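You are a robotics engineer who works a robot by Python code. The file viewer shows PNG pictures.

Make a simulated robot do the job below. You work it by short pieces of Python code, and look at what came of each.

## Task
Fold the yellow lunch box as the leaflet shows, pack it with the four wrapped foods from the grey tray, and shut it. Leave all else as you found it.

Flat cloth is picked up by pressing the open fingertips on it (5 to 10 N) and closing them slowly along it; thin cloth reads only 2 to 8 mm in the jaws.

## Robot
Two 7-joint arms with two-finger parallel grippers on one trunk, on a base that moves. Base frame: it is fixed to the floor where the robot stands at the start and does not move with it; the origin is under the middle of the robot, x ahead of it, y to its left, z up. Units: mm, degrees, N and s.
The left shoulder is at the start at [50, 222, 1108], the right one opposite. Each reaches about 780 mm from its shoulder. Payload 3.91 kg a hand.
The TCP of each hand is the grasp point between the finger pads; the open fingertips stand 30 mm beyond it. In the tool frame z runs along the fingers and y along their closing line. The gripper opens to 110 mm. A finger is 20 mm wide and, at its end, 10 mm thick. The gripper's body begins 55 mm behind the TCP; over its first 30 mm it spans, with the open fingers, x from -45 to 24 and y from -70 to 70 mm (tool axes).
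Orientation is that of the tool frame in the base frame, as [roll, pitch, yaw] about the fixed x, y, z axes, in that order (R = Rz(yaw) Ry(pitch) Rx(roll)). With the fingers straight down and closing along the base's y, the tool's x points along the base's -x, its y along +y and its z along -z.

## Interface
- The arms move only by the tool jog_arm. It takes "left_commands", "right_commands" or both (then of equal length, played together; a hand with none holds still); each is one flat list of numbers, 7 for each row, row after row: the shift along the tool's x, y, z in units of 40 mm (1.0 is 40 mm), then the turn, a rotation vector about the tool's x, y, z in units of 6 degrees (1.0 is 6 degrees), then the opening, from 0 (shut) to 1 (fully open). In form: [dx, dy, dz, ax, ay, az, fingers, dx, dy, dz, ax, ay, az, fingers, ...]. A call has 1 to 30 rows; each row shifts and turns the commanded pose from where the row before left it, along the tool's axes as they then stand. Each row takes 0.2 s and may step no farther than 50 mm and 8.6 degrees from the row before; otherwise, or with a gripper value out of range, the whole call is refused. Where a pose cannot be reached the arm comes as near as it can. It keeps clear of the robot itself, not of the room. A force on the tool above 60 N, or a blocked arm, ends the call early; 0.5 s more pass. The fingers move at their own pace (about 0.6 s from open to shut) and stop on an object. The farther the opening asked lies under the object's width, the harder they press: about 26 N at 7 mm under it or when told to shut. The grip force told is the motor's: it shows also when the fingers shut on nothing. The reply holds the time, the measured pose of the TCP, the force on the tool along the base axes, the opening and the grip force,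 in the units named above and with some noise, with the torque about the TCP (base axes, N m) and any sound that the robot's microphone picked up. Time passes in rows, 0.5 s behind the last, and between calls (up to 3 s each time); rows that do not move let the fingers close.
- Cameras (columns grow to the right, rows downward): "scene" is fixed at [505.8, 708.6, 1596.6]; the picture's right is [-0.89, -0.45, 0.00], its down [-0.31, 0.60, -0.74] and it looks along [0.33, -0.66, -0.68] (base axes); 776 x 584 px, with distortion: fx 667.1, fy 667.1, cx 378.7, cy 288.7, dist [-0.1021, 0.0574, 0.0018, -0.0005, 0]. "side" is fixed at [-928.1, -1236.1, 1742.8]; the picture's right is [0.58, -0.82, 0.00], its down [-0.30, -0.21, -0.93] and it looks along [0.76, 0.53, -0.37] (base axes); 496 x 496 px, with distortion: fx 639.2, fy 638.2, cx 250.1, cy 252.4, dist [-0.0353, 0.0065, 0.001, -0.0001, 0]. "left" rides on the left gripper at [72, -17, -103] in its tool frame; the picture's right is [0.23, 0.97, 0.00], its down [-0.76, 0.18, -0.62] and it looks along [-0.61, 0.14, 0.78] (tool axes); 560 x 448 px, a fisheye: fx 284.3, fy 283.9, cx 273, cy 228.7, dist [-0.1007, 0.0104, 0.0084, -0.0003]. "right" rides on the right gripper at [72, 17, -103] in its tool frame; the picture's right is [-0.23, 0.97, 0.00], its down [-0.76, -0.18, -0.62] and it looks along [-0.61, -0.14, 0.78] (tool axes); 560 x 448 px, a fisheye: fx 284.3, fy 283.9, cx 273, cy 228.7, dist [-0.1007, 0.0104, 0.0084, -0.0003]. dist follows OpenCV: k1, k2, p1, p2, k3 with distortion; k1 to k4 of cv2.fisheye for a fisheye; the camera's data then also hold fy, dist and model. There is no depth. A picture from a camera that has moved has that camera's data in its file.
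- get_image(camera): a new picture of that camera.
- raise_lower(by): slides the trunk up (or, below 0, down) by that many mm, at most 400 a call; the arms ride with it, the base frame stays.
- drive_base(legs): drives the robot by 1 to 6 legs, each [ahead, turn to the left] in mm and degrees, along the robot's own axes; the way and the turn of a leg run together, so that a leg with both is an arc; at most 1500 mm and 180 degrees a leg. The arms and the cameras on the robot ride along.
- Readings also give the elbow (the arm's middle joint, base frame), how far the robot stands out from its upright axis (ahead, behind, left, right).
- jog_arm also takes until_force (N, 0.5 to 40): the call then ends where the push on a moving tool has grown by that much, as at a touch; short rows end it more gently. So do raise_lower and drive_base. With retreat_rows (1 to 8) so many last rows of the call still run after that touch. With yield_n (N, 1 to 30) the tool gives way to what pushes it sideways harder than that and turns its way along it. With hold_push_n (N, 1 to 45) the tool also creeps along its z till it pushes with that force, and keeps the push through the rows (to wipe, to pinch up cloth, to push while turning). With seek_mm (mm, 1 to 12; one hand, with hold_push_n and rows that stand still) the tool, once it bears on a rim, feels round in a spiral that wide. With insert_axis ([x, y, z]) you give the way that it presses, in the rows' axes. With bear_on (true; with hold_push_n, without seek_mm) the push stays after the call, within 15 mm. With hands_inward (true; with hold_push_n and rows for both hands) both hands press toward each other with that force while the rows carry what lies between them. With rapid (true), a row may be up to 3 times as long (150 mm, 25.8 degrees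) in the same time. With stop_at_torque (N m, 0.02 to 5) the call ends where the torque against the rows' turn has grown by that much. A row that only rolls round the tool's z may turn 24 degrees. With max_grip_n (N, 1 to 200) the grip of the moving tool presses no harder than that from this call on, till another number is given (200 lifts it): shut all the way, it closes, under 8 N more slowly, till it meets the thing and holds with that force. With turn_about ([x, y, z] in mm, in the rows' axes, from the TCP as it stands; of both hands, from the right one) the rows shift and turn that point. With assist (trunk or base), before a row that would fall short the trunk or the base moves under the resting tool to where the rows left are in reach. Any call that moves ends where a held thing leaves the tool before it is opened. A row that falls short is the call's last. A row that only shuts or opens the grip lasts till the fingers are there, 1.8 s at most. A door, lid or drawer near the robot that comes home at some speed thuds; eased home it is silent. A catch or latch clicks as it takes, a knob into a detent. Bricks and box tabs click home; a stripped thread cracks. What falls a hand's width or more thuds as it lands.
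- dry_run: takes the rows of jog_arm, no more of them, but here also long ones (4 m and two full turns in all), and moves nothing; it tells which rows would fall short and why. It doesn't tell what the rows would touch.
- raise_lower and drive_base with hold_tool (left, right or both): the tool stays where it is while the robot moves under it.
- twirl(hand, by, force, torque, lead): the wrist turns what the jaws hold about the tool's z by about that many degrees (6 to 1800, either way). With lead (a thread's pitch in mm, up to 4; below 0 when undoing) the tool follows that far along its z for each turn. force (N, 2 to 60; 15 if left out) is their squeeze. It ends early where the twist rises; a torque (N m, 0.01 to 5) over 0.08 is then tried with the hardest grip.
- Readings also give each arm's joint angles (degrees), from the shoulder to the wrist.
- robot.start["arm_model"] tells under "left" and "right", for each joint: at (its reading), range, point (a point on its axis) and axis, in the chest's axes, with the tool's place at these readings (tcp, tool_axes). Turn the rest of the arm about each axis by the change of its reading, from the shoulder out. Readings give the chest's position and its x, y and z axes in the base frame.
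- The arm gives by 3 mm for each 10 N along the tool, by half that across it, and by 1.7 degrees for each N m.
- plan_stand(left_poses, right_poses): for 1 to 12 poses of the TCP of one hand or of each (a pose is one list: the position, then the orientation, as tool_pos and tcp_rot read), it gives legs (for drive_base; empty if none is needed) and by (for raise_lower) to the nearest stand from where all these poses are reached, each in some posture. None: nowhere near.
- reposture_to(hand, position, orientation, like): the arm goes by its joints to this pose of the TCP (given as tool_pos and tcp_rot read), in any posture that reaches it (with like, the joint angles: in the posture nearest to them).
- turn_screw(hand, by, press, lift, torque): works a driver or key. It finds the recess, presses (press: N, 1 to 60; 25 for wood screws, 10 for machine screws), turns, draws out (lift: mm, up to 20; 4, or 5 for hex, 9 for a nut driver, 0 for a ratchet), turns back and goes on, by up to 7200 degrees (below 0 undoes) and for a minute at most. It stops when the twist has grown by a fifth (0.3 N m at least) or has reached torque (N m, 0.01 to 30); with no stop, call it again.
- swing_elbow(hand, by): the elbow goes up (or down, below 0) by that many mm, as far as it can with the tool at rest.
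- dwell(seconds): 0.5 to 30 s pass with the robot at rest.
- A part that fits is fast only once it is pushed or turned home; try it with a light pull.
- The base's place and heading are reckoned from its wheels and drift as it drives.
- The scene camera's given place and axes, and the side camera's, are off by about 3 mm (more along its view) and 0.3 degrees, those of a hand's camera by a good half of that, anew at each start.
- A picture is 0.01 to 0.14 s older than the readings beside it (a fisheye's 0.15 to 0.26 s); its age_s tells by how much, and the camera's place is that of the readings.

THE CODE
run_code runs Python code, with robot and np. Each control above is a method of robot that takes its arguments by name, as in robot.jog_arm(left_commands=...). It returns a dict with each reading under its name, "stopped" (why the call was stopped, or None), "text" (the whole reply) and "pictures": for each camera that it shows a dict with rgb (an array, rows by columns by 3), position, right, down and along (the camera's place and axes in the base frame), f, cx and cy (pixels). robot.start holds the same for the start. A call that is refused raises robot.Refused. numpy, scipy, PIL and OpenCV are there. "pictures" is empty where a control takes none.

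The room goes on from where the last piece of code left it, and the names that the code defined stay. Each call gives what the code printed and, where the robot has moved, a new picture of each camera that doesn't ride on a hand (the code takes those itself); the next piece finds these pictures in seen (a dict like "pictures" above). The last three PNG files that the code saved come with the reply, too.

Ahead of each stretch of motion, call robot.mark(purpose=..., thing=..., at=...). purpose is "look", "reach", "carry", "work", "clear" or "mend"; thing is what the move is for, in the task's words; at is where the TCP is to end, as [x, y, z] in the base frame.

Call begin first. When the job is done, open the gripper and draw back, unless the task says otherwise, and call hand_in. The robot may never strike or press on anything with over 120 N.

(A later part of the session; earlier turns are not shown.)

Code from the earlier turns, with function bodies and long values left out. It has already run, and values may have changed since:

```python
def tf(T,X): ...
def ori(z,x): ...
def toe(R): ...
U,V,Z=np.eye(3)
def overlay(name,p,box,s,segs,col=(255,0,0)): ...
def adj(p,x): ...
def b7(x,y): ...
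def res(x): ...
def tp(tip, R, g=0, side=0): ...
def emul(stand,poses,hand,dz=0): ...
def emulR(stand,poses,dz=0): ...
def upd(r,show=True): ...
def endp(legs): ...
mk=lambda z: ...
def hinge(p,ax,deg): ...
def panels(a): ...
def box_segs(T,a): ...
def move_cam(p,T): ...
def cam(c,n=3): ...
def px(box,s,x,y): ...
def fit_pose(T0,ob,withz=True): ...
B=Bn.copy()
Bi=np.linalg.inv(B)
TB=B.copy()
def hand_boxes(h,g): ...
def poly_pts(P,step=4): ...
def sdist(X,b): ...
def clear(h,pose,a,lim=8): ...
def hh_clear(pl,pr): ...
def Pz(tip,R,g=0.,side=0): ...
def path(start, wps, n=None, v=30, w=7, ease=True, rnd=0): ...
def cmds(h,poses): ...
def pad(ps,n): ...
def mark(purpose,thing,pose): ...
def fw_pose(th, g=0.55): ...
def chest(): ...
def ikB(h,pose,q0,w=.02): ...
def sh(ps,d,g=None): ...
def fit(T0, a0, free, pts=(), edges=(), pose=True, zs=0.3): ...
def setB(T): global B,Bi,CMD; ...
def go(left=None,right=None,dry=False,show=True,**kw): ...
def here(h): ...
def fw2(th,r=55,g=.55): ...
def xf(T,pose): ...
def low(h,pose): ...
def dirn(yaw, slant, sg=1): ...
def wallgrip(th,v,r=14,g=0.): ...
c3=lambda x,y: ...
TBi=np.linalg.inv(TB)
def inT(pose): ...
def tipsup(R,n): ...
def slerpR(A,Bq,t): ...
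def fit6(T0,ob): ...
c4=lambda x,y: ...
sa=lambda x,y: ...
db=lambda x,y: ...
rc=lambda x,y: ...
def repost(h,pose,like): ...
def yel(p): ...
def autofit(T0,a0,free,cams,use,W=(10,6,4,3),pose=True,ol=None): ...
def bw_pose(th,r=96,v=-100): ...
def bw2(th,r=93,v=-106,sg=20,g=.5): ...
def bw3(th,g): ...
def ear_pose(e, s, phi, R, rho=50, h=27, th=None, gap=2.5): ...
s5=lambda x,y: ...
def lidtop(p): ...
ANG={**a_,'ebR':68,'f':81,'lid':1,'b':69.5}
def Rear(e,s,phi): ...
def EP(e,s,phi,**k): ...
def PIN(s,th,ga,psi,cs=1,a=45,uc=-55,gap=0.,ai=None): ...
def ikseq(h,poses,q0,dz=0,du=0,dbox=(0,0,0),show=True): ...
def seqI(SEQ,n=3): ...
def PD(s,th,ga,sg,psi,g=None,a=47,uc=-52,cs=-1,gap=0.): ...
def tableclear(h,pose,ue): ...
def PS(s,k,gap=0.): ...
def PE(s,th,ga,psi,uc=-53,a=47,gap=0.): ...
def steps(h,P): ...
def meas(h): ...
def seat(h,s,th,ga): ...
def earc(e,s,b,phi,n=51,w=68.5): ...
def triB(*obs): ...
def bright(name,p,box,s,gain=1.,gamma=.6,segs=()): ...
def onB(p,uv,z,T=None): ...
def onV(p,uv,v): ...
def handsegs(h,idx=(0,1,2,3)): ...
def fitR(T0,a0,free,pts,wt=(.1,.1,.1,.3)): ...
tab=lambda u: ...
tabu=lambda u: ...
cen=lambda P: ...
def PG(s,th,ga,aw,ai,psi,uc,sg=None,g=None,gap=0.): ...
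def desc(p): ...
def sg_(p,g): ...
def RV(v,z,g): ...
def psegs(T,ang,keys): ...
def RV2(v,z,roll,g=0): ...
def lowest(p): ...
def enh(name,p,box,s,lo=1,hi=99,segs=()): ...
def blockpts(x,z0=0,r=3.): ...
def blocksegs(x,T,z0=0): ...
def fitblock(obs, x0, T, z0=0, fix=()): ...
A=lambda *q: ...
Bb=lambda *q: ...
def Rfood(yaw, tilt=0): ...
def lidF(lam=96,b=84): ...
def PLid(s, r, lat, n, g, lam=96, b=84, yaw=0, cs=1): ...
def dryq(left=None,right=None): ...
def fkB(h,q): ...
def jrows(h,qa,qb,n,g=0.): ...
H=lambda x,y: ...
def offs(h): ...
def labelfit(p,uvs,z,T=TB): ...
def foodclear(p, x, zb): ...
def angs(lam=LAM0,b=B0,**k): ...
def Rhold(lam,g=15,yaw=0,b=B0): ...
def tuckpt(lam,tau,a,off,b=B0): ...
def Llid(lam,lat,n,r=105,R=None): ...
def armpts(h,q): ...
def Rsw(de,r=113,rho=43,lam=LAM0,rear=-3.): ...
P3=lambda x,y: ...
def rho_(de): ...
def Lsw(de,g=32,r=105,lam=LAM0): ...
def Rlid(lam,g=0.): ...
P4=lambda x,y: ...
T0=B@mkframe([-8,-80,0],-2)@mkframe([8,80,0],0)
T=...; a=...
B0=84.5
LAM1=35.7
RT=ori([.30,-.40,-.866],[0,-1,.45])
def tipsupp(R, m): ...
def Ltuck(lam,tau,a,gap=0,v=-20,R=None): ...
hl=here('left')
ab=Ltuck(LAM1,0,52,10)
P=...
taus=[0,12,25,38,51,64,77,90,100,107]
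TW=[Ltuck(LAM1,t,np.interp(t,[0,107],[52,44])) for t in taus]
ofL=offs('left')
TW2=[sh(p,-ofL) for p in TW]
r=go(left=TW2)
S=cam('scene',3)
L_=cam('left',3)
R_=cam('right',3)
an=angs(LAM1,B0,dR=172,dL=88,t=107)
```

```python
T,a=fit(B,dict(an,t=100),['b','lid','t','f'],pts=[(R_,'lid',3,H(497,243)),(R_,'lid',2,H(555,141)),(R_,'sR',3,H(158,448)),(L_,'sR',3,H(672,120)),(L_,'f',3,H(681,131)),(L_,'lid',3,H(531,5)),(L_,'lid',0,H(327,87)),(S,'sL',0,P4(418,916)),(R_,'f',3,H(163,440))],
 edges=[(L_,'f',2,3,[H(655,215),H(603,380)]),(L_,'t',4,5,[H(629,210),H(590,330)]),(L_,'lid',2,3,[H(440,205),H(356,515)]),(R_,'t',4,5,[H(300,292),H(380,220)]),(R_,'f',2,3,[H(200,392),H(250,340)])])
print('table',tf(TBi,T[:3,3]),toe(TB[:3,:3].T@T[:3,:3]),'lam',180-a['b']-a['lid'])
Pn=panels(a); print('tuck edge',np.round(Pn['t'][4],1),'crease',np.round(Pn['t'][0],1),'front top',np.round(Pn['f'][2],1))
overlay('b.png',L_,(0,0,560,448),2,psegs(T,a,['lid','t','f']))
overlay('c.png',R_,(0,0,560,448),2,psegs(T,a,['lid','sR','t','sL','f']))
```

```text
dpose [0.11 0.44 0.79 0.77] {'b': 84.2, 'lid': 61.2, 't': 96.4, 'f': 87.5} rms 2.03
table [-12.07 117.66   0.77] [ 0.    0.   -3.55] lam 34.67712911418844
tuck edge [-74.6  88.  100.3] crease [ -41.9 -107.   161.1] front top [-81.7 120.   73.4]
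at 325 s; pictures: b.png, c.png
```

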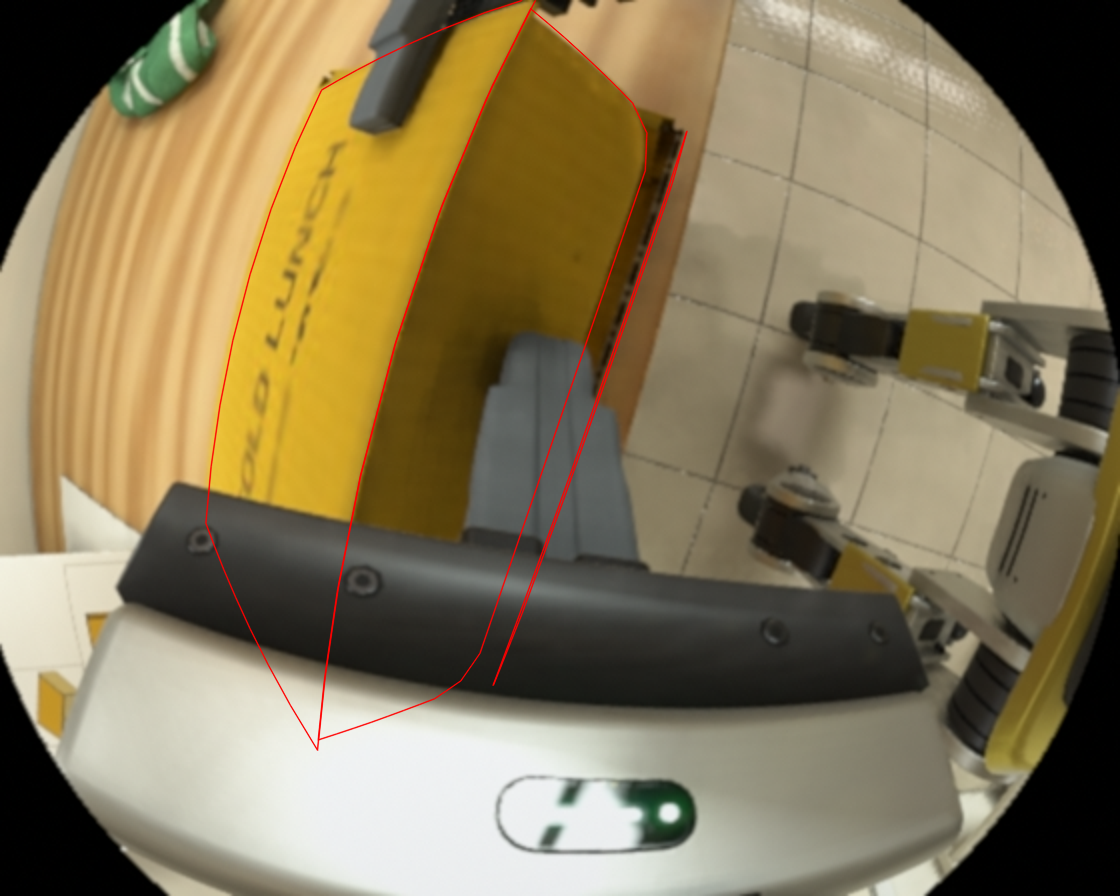

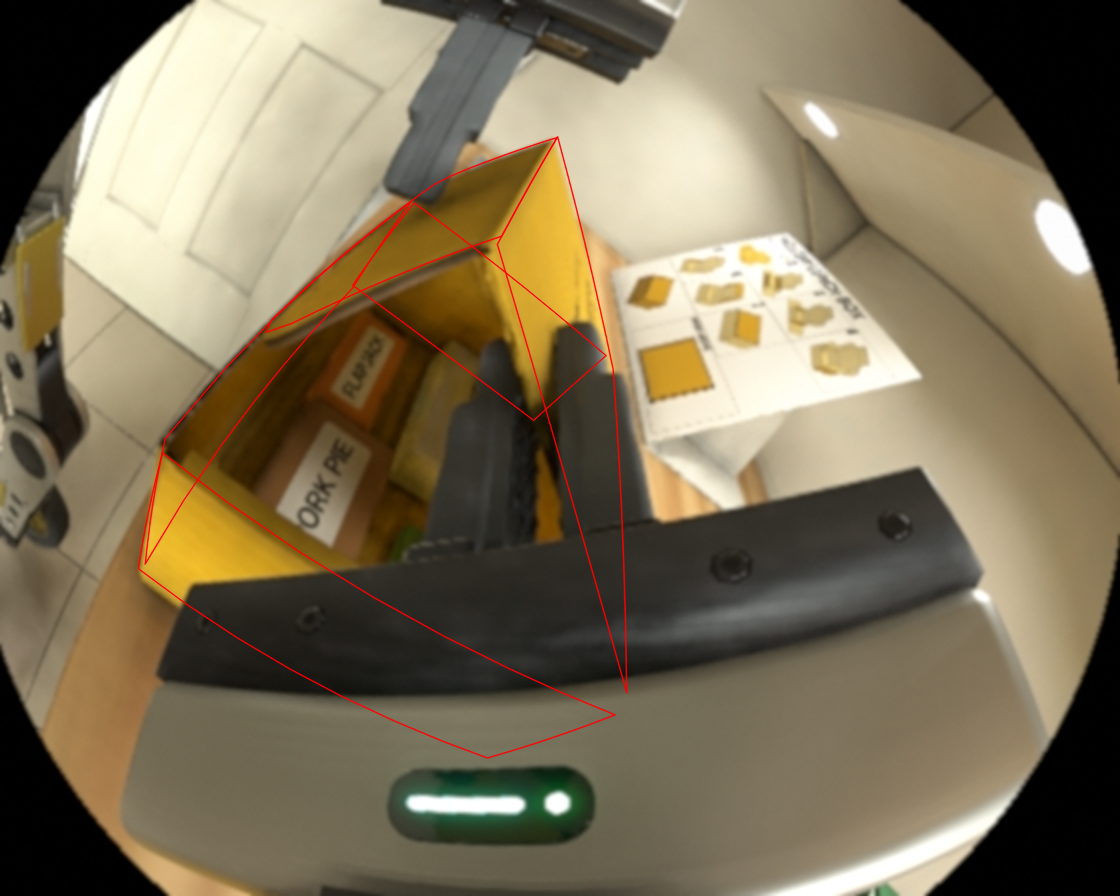

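```python
setB(T); B0=84.4; ANG.update(b=B0,f=87)
Hh=lidF(35,B0)[0]; hr0=here('right'); ofR=offs('right'); hl0=here('left'); LAM1=34.8; print(ofR)
def Rlid(lam,g=0.):
    p=xf(hinge(Hh,-V,LAM1-lam),(hr0[0]+ofR,hr0[1],g)); return sh(p,-ofR)
t0=hl0[0]+30*hl0[1][:,2]+[8,0,1.0]
def Lfol(lam,up=0):
    return Pz(tf(hinge(Hh,-V,LAM1-lam),t0)+[0,0,up],hl0[1],0)
PL=[sh(hl0,[4.5,0,.5]),Lfol(LAM1),Lfol(32.5,1),Lfol(30,2),Lfol(28.5,3)]
PR=[hr0,hr0,Rlid(32.5),Rlid(30),Rlid(28.5)]
mark('work','tuck flap of the lid',PL[-1])
r=go(left=PL,right=PR)
L_=cam('left',3); R_=cam('right',3)
an=angs(28.5,B0,dR=172,dL=88,t=107)
overlay('b.png',L_,(0,0,560,448),2,psegs(B,an,['lid','t','f']))
overlay('c.png',R_,(40,0,340,330),3,psegs(B,an,['lid','t','f']))
```

```text
box in table frame [-12.07 117.66   0.  ] yaw -3.5
[ 2.73  3.16 -2.44]
t=326.6 stop=None
 l tip(B)=[-64.6 -17.7 108.8] F(B)=[-3.9 -0.6  3.4] T=[-0.    0.11 -0.03] open=0.1 gf=20.3 q=[  89   32 -104  128 -122   57   14]
 r tip(B)=[-11.2 -73.2 123. ] F(B)=[ 3.2 -0.6 -0.7] T=[-0.18  0.08 -0.24] open=7.5 gf=19.7 q=[  26   50  -48   97  -34   53 -160]
  > left joints allow a turn about the tool's z of: [250.0, -220.0]
  > right joints allow a turn about the tool's z of: [360.0, -30.0]
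  > stops so far: 1, the hardest at 63 N
   left meas-cmd [-1.7  0.6  1. ] [0.3 0.2 0.1]
   right meas-cmd [ 3.7  2.7 -1.8] [-0.8  0.3 -0.5]
at 327 s; pictures: scene, side, b.png, c.png
```

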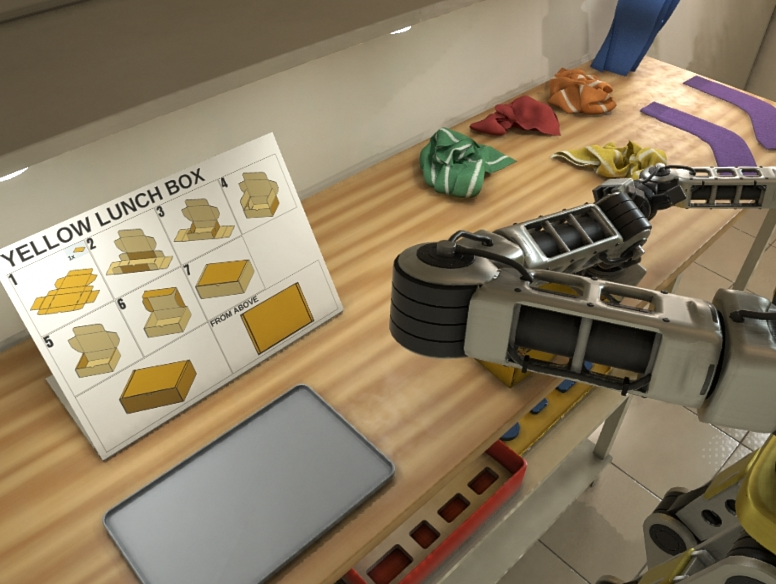

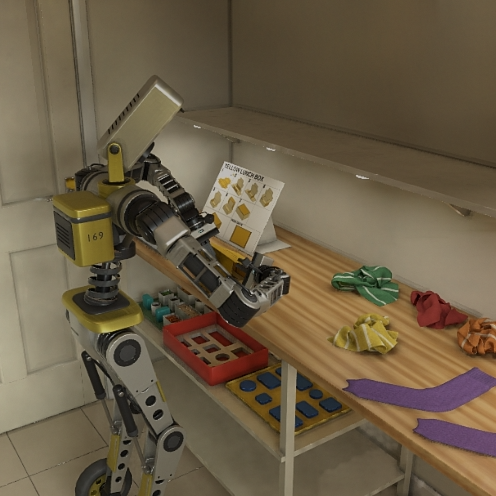

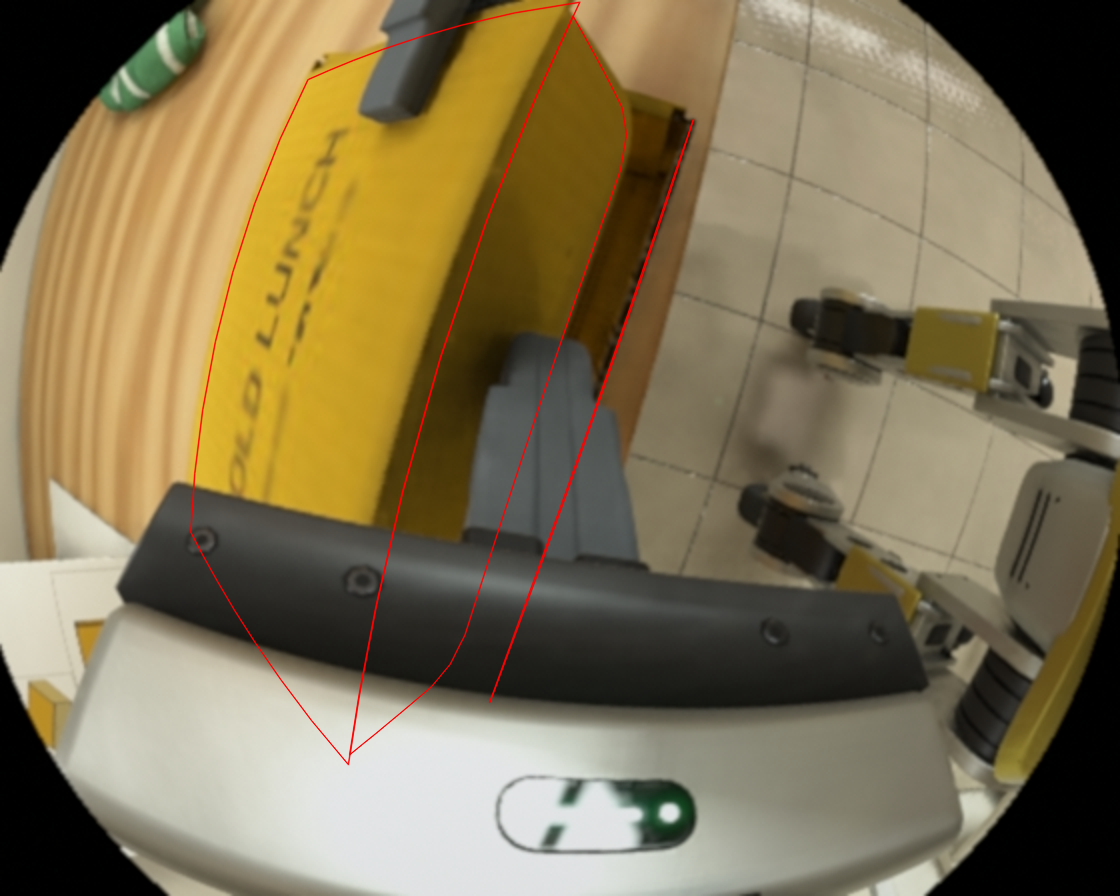

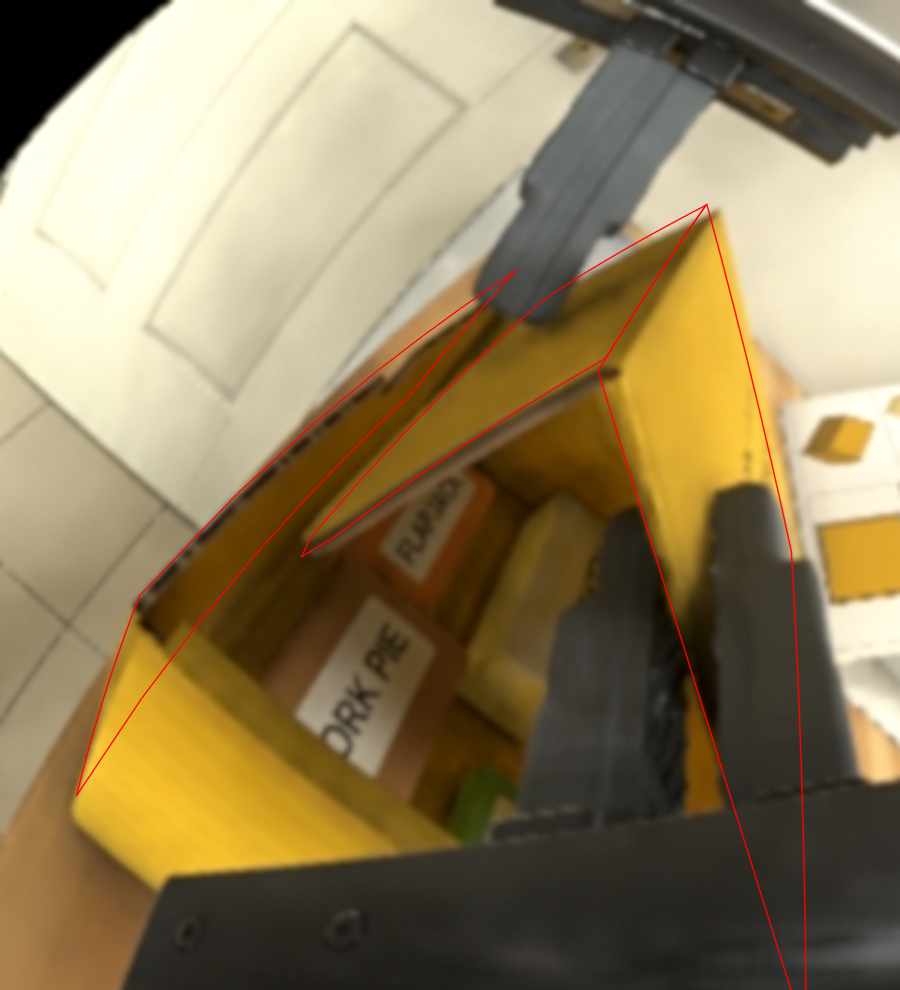

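```python
lid_top=lambda lam,r,gap=0,v=-15:(lambda Hh,er,en:Hh+r*er-(1.5+gap)*en+v*V)(*lidF(lam,B0))
def Lpress(lam,r=132,gap=0,v=-15,R=None):
    R=RT if R is None else R
    m=-lidF(lam,B0)[2]; c=lid_top(lam,r,gap,v); sp=R@np.array([-7*np.sign(m@R[:,0]),-7*np.sign(m@R[:,1]),-3.])-3*m
    return Pz(c-m*(sp@m),R,0)
lp=Lpress(19.5,gap=0); print(desc(lp))
PL=[Lfol(26,4),Lfol(23,5),Lfol(21,6),Pz([-78,-17,106],RT),Pz([-77,-16,128],RT),Pz([-60,-15,140],RT),sh(lp,[-2,0,8]),lp]
PR=[Rlid(26),Rlid(23),Rlid(20.5),Rlid(19)]
an=angs(19.5,B0,dR=172,dL=88,t=96)
print(steps('left',PL),[clear('left',p,an,5) for p in PL[3:]],clear('left',PL[2],dict(an,t=107),8),clear('right',PR[-1],an,10)[-6:],dryq(PL,PR))
print([np.round(p[0]+30*p[1][:,2]).tolist() for p in PL])
mark('work','tuck flap and lid',lp)
r=go(left=PL,right=PR)
L_=cam('left',3); R_=cam('right',3)
overlay('b.png',L_,(0,0,560,448),2,psegs(B,an,['lid','t','f']))
overlay('c.png',R_,(40,0,340,330),3,psegs(B,an,['lid','t','f']))
```

```text
tip [-35.7 -15.  124.3] z [ 0.3  -0.4  -0.87] x [-0.   -0.91  0.42] g 0.0
[(6, np.float64(0.0)), (7, np.float64(0.0)), (4, np.float64(0.0)), (19, np.float64(0.8)), (22, np.float64(0.0)), (21, np.float64(0.0)), (24, np.float64(0.0)), (8, np.float64(0.0))] [['tip-/t 3'], [], [], [], ['tip+/lid 1', 'tip-/lid 5']] ['tip-/lid 6', 'fin-/lid -1', 'tip+/t 3', 'tip-/t -5', 'fin-/t -2'] ['fin+/lid -1', 'fin-/lid 0', 'tip+/dR 1', 'tip-/dR -3', 'fin+/dR -0', 'fin-/dR -1'] every row is in reach
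[[-64.0, -18.0, 102.0], [-65.0, -18.0, 95.0], [-66.0, -18.0, 91.0], [-78.0, -17.0, 106.0], [-77.0, -16.0, 128.0], [-60.0, -15.0, 140.0], [-38.0, -15.0, 132.0], [-36.0, -15.0, 124.0]]
t=328.7 stop=None
 l tip(B)=[-37.2 -16.1 126.7] F(B)=[-2.2 -0.1  4.9] T=[-0.01  0.04 -0.04] open=0.1 gf=20.2 q=[  91   31 -102  124 -115   57    9]
 r tip(B)=[-20.7 -74.  106.8] F(B)=[ 2.2  1.6 -0.3] T=[-0.02  0.04 -0.12] open=7.5 gf=19.4 q=[  19   47  -42   96  -40   55 -168]
  > left joints allow a turn about the tool's z of: [240.0, -220.0]
  > right joints allow a turn about the tool's z of: [360.0, -20.0]
  > stops so far: 1, the hardest at 63 N
   left meas-cmd [-1.5 -1.5  2.5] [0.6 0.1 0.2]
   right meas-cmd [ 1.4  1.9 -1.3] [-0.7  0.3 -0.2]
at 329 s; pictures: scene, side, b.png, c.png
```

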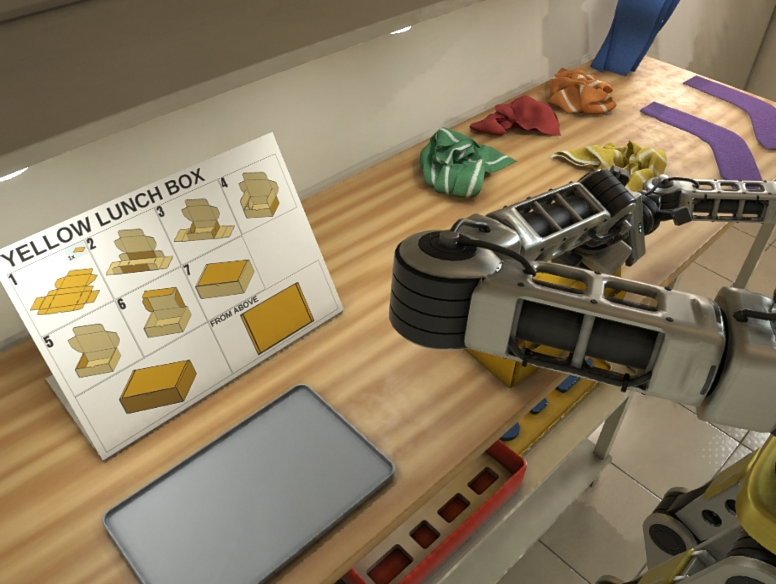

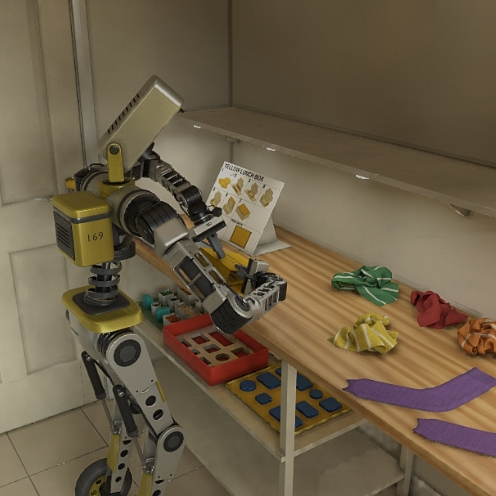

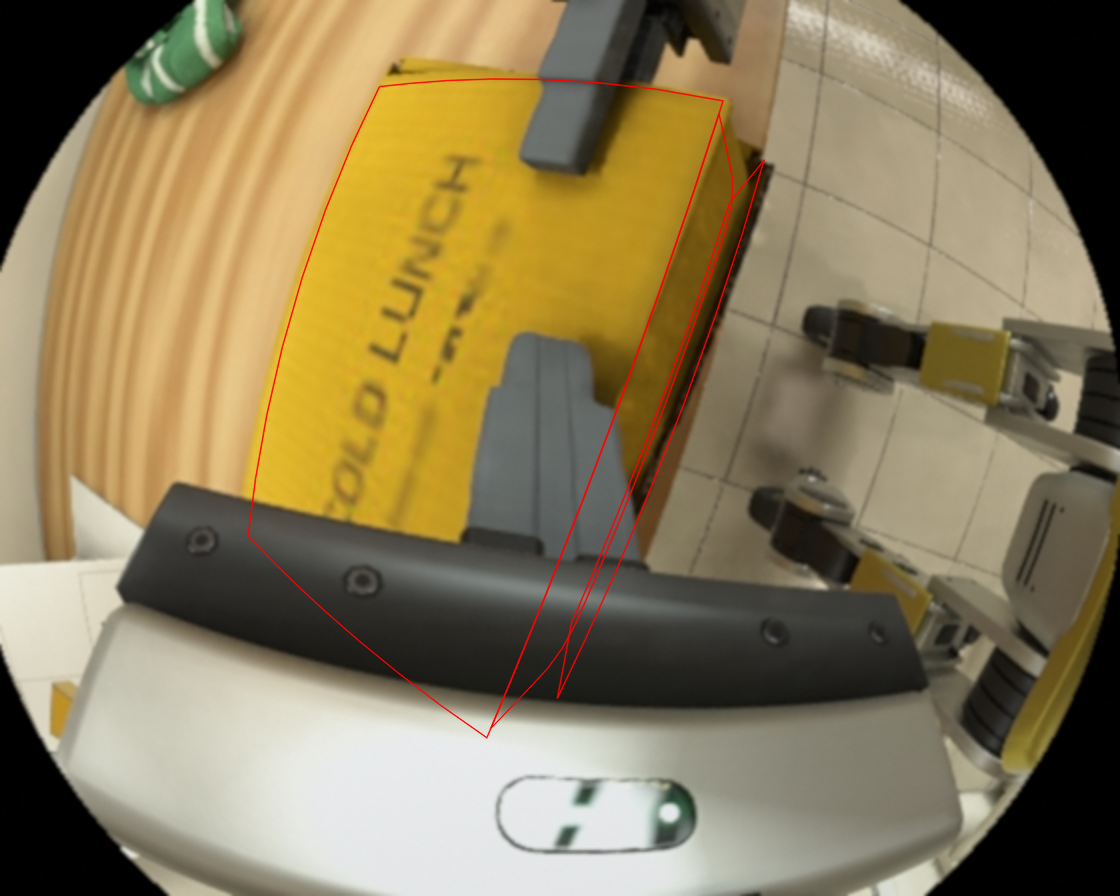

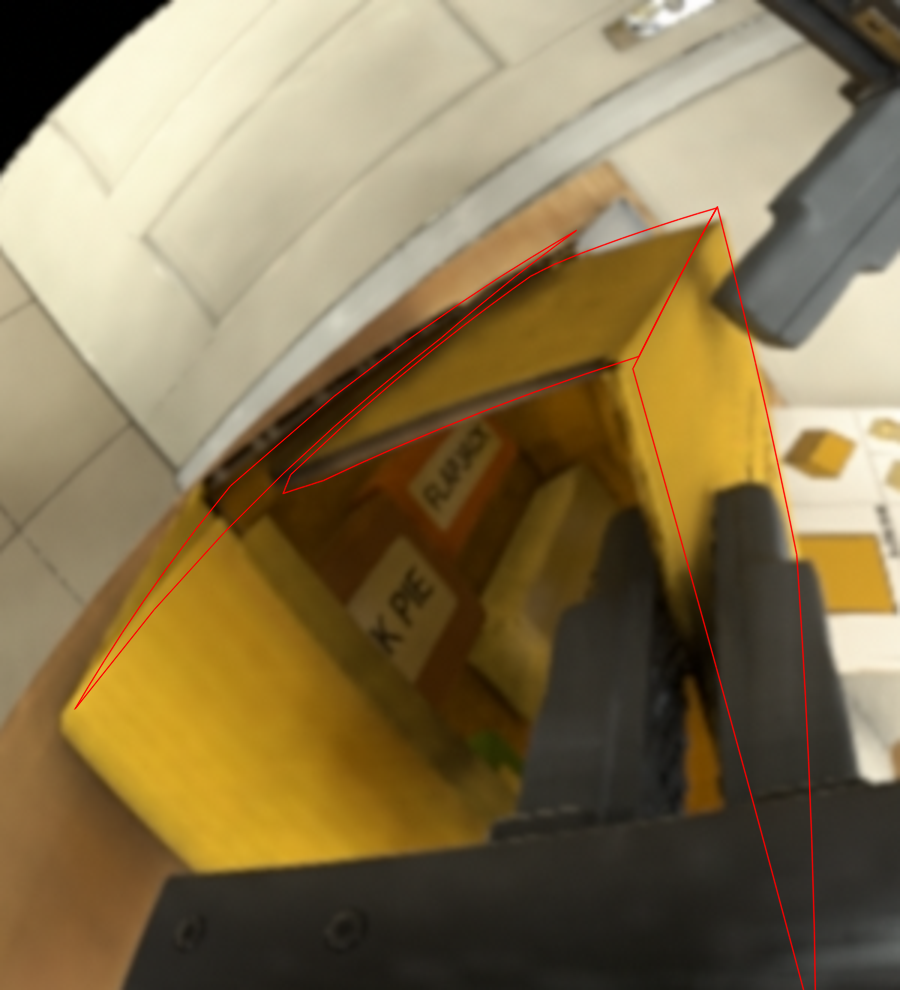

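```python
hr=here('right'); en=lidF(19,B0)[2]
o1=sh(hr,-en*5.5,21/110); out=sh(o1,[0,-78,0])
PR=[o1]+path(o1,[out],n=5)
print(dryq(right=PR))
mark('clear','right dust flap',out)
r=go(right=PR)
L_=cam('left',3); R_=cam('right',3)
an=angs(18.5,B0,dR=92,dL=88,t=95)
overlay('a.png',R_,(0,0,560,448),2,[])
overlay('b.png',L_,(0,0,560,448),2,[])
overlay('c.png',R_,(0,0,560,448),2,psegs(B,an,['lid','t','dR','sR']))
```

```text
every row is in reach
t=330.9 stop=None
 l tip(B)=[-37.9 -16.  124.8] F(B)=[ 0.  -1.1  3.4] T=[-0.06  0.05  0.02] open=0.1 gf=20.7 q=[  91   32 -102  124 -116   57   10]
 r tip(B)=[ -20.5 -151.6  113. ] F(B)=[ 0.5 -0.4  0.5] T=[ 0.01 -0.02 -0.01] open=21.3 gf=0.0 q=[  10   49  -24   93  -42   70 -167]
  > right joints allow a turn about the tool's z of: [360.0, -20.0]
  > stops so far: 1, the hardest at 63 N
   right meas-cmd [ 0.1  2.3 -0.4] [-0.6  0.3  0.3]
at 331 s; pictures: scene, side, a.png, b.png, c.png
```

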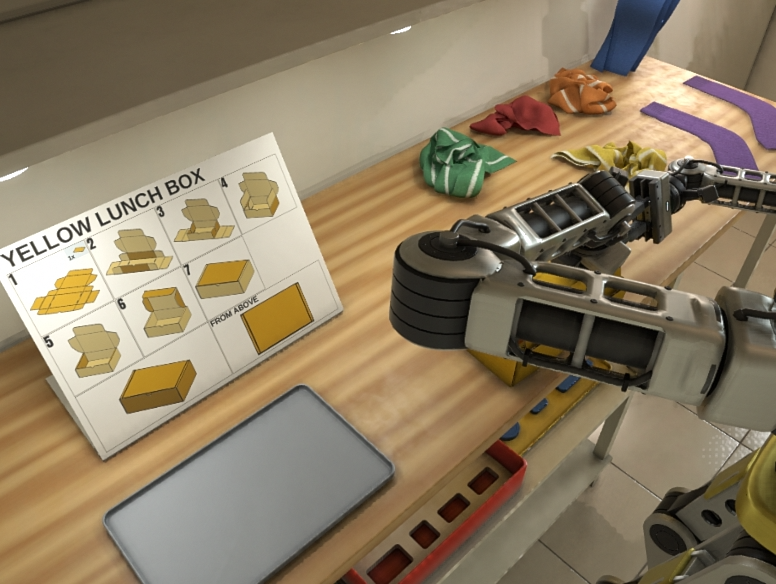

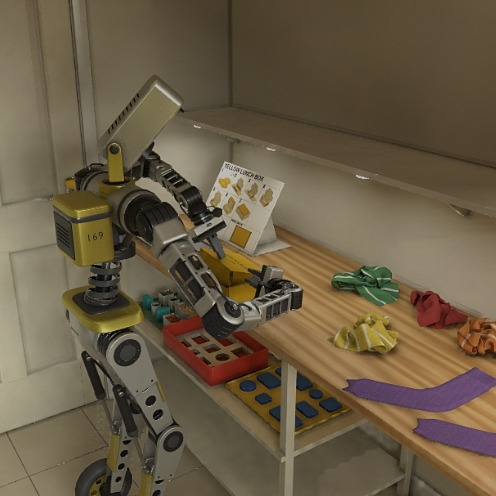

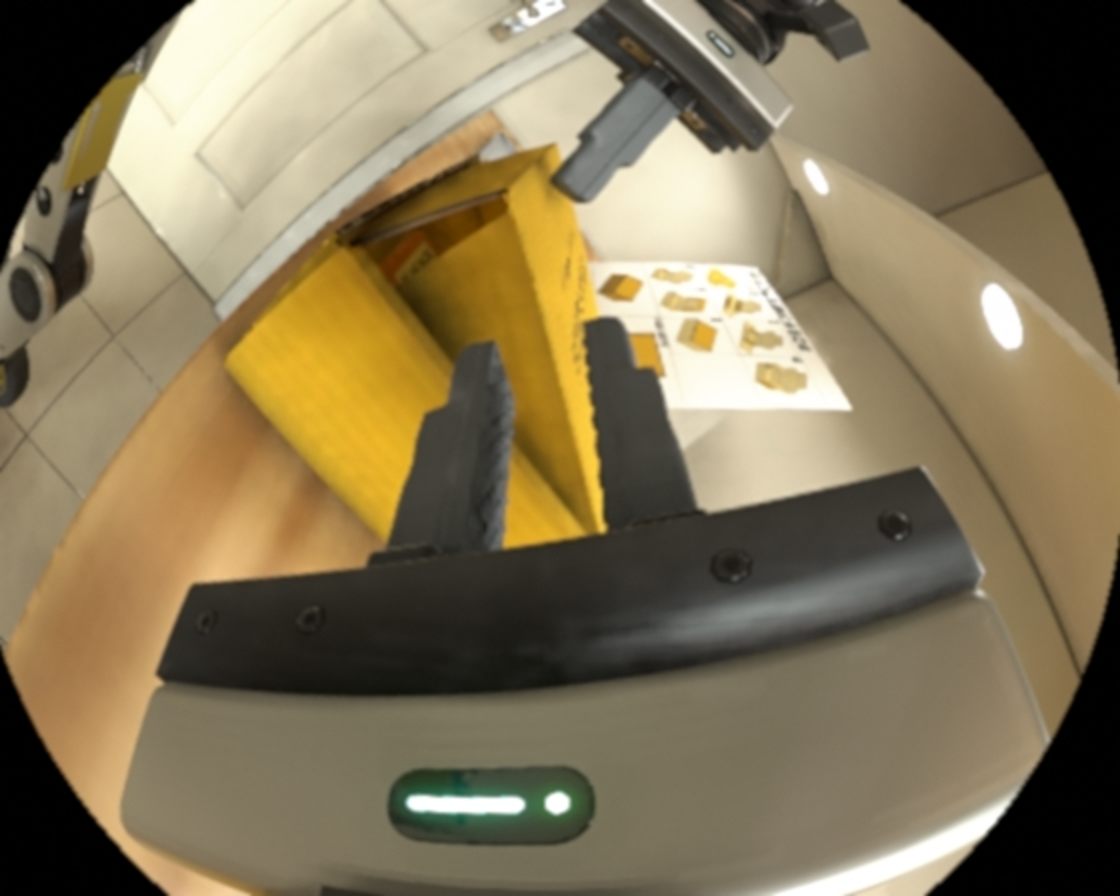

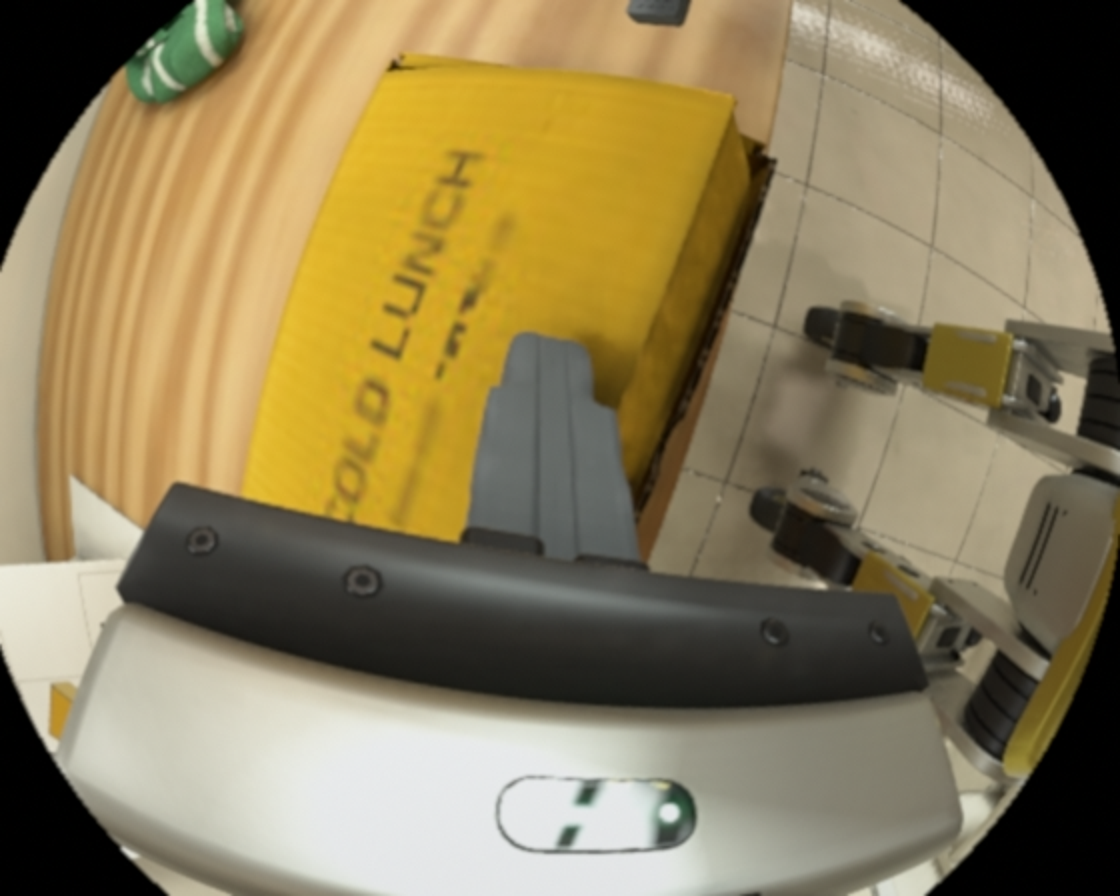

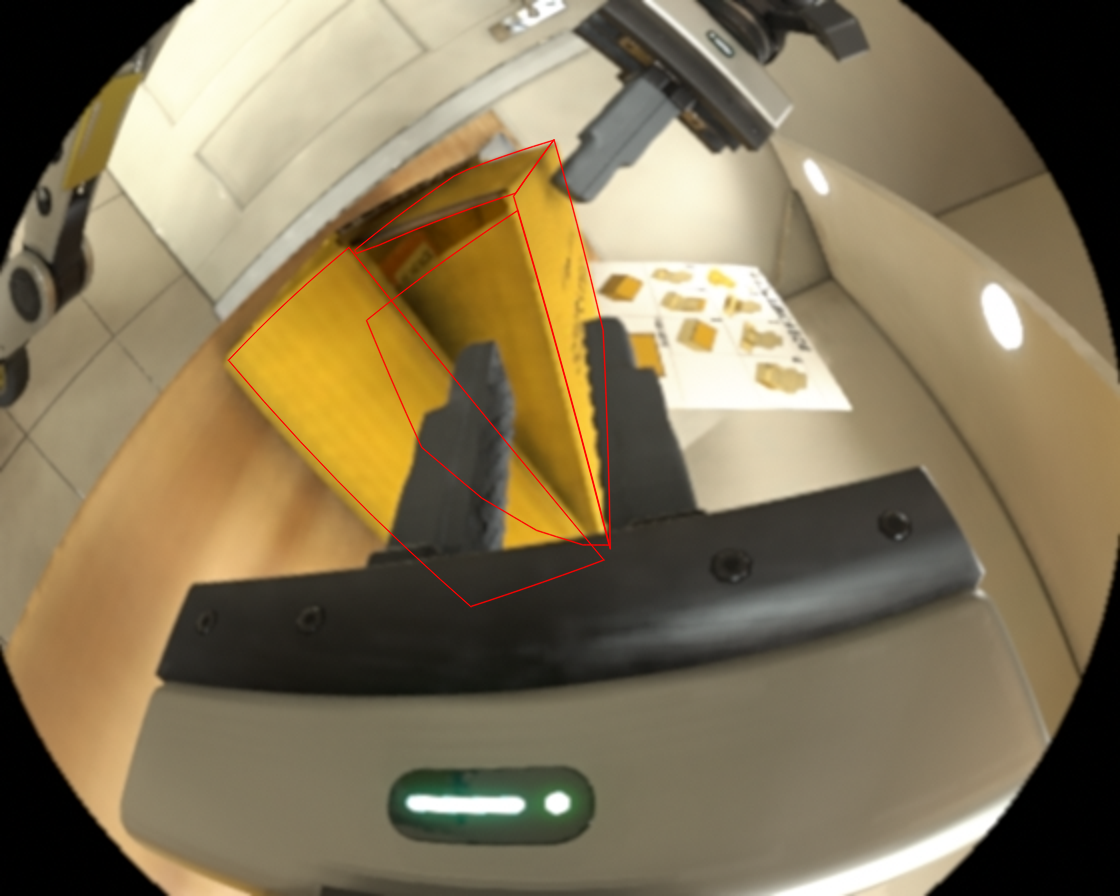

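```python
R_=cam('right',10); bx2=(160,60,320,280)
bright('a.png',R_,bx2,5,gain=1.1,gamma=.75)
sg=[]
for d in (90,100,110): 
    Pn=panels(angs(18.3,B0,dR=d)); sg.append((tf(B,Pn['dR'][6]),tf(B,Pn['dR'][5])))
bright('b.png',R_,bx2,5,gain=1.1,gamma=.75,segs=sg+psegs(B,angs(18.3,B0),['lid']))
print(tf(Bi,R_['position']))
```

```text
[ -78.32 -284.17  158.4 ]
at 331 s; pictures: a.png, b.png
```

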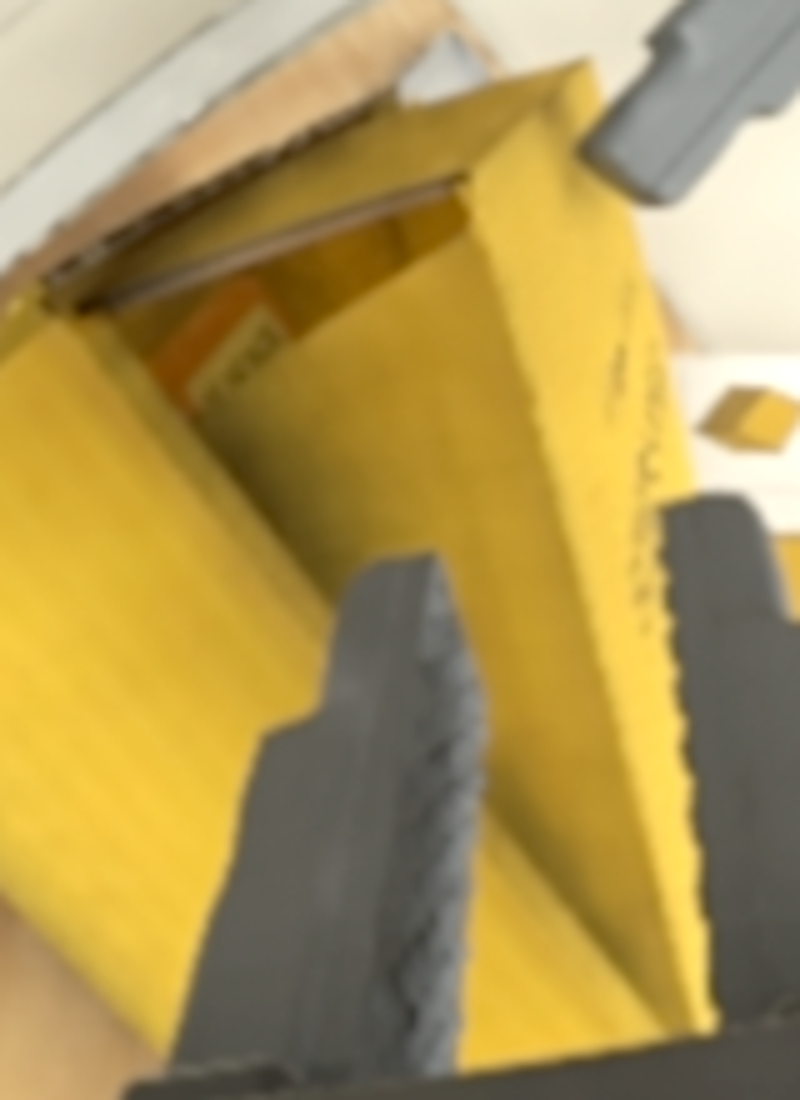

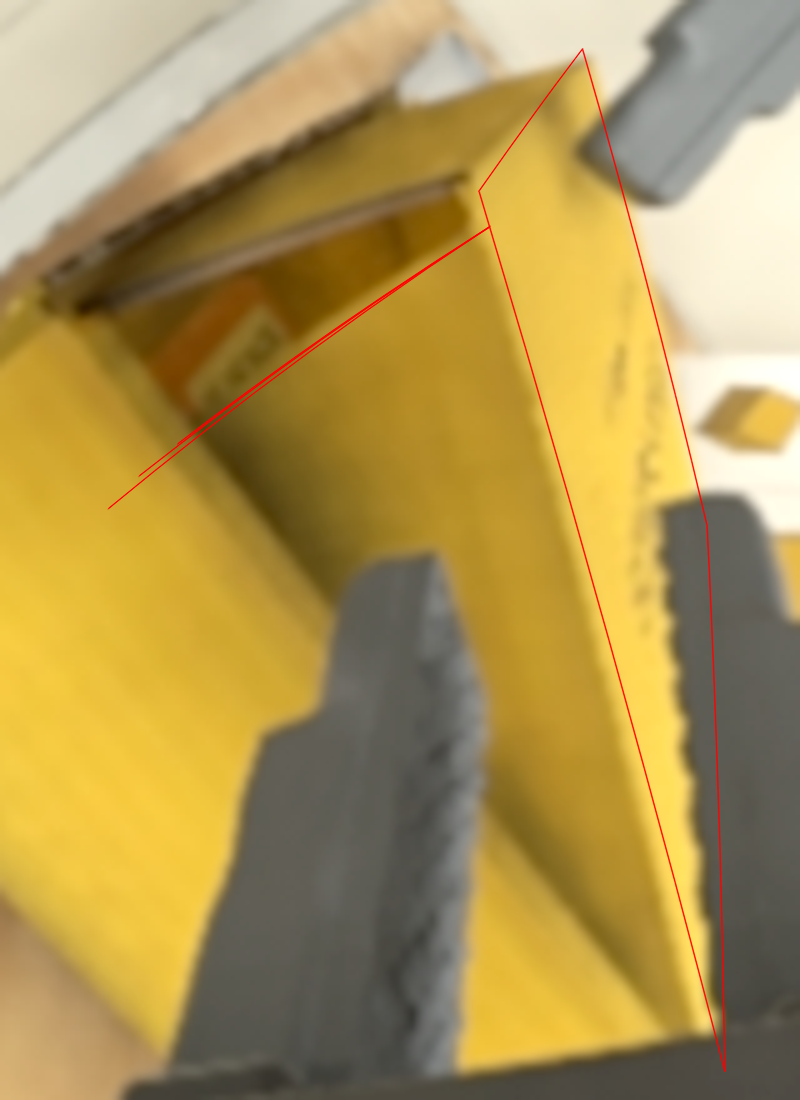

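```python
hl0=here('left'); Hh=lidF(18,B0)[0]; t0=hl0[0]+30*hl0[1][:,2]
PL=[Pz(tf(hinge(Hh,-V,d),t0),hl0[1],0) for d in (2.5,6,9.5,13,16,18.5,20.5,22)]
print([np.round(p[0]+30*p[1][:,2]).tolist() for p in PL])
mark('work','lid of the lunch box',PL[-1])
r=go(left=PL,until_force=11)
L_=cam('left',3); R_=cam('right',3)
an=angs(0,B0,dR=92,dL=88,t=92)
overlay('a.png',R_,(0,0,560,448),2,[])
overlay('b.png',L_,(0,0,560,448),2,[])
overlay('c.png',R_,(80,60,340,300),4,psegs(B,an,['lid','sR','f']))
```

```text
[[-38.0, -15.0, 119.0], [-41.0, -15.0, 111.0], [-43.0, -15.0, 104.0], [-44.0, -15.0, 96.0], [-46.0, -15.0, 89.0], [-46.0, -15.0, 83.0], [-46.0, -15.0, 78.0], [-47.0, -15.0, 75.0]]
t=333.0 stop=stopped in row 6 (left hand): the force on the tool changed by as much as was asked; the commanded pose now lies on the row's line, as far along as the tool got
 l tip(B)=[-42.8 -13.   99.2] F(B)=[-0.1  0.9  4.6] T=[0.01 0.   0.  ] open=0.1 gf=20.2 q=[  87   32 -104  124 -123   56   12]
 r tip(B)=[ -20.5 -151.6  112.9] F(B)=[ 0.8  0.2 -0.5] T=[-0.02 -0.06  0.01] open=21.3 gf=0.0 q=[  10   49  -24   92  -42   70 -167]
  > left joints allow a turn about the tool's z of: [240.0, -220.0]
  > stops so far: 1, the hardest at 63 N
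  > stopped in row 6 (left hand): the force on the tool changed by as much as was asked; the commanded pose now lies on the row's line, as far along as the tool got
   left meas-cmd [0. 0. 0.] [0. 0. 0.]
at 333 s; pictures: scene, side, a.png, b.png, c.png
```

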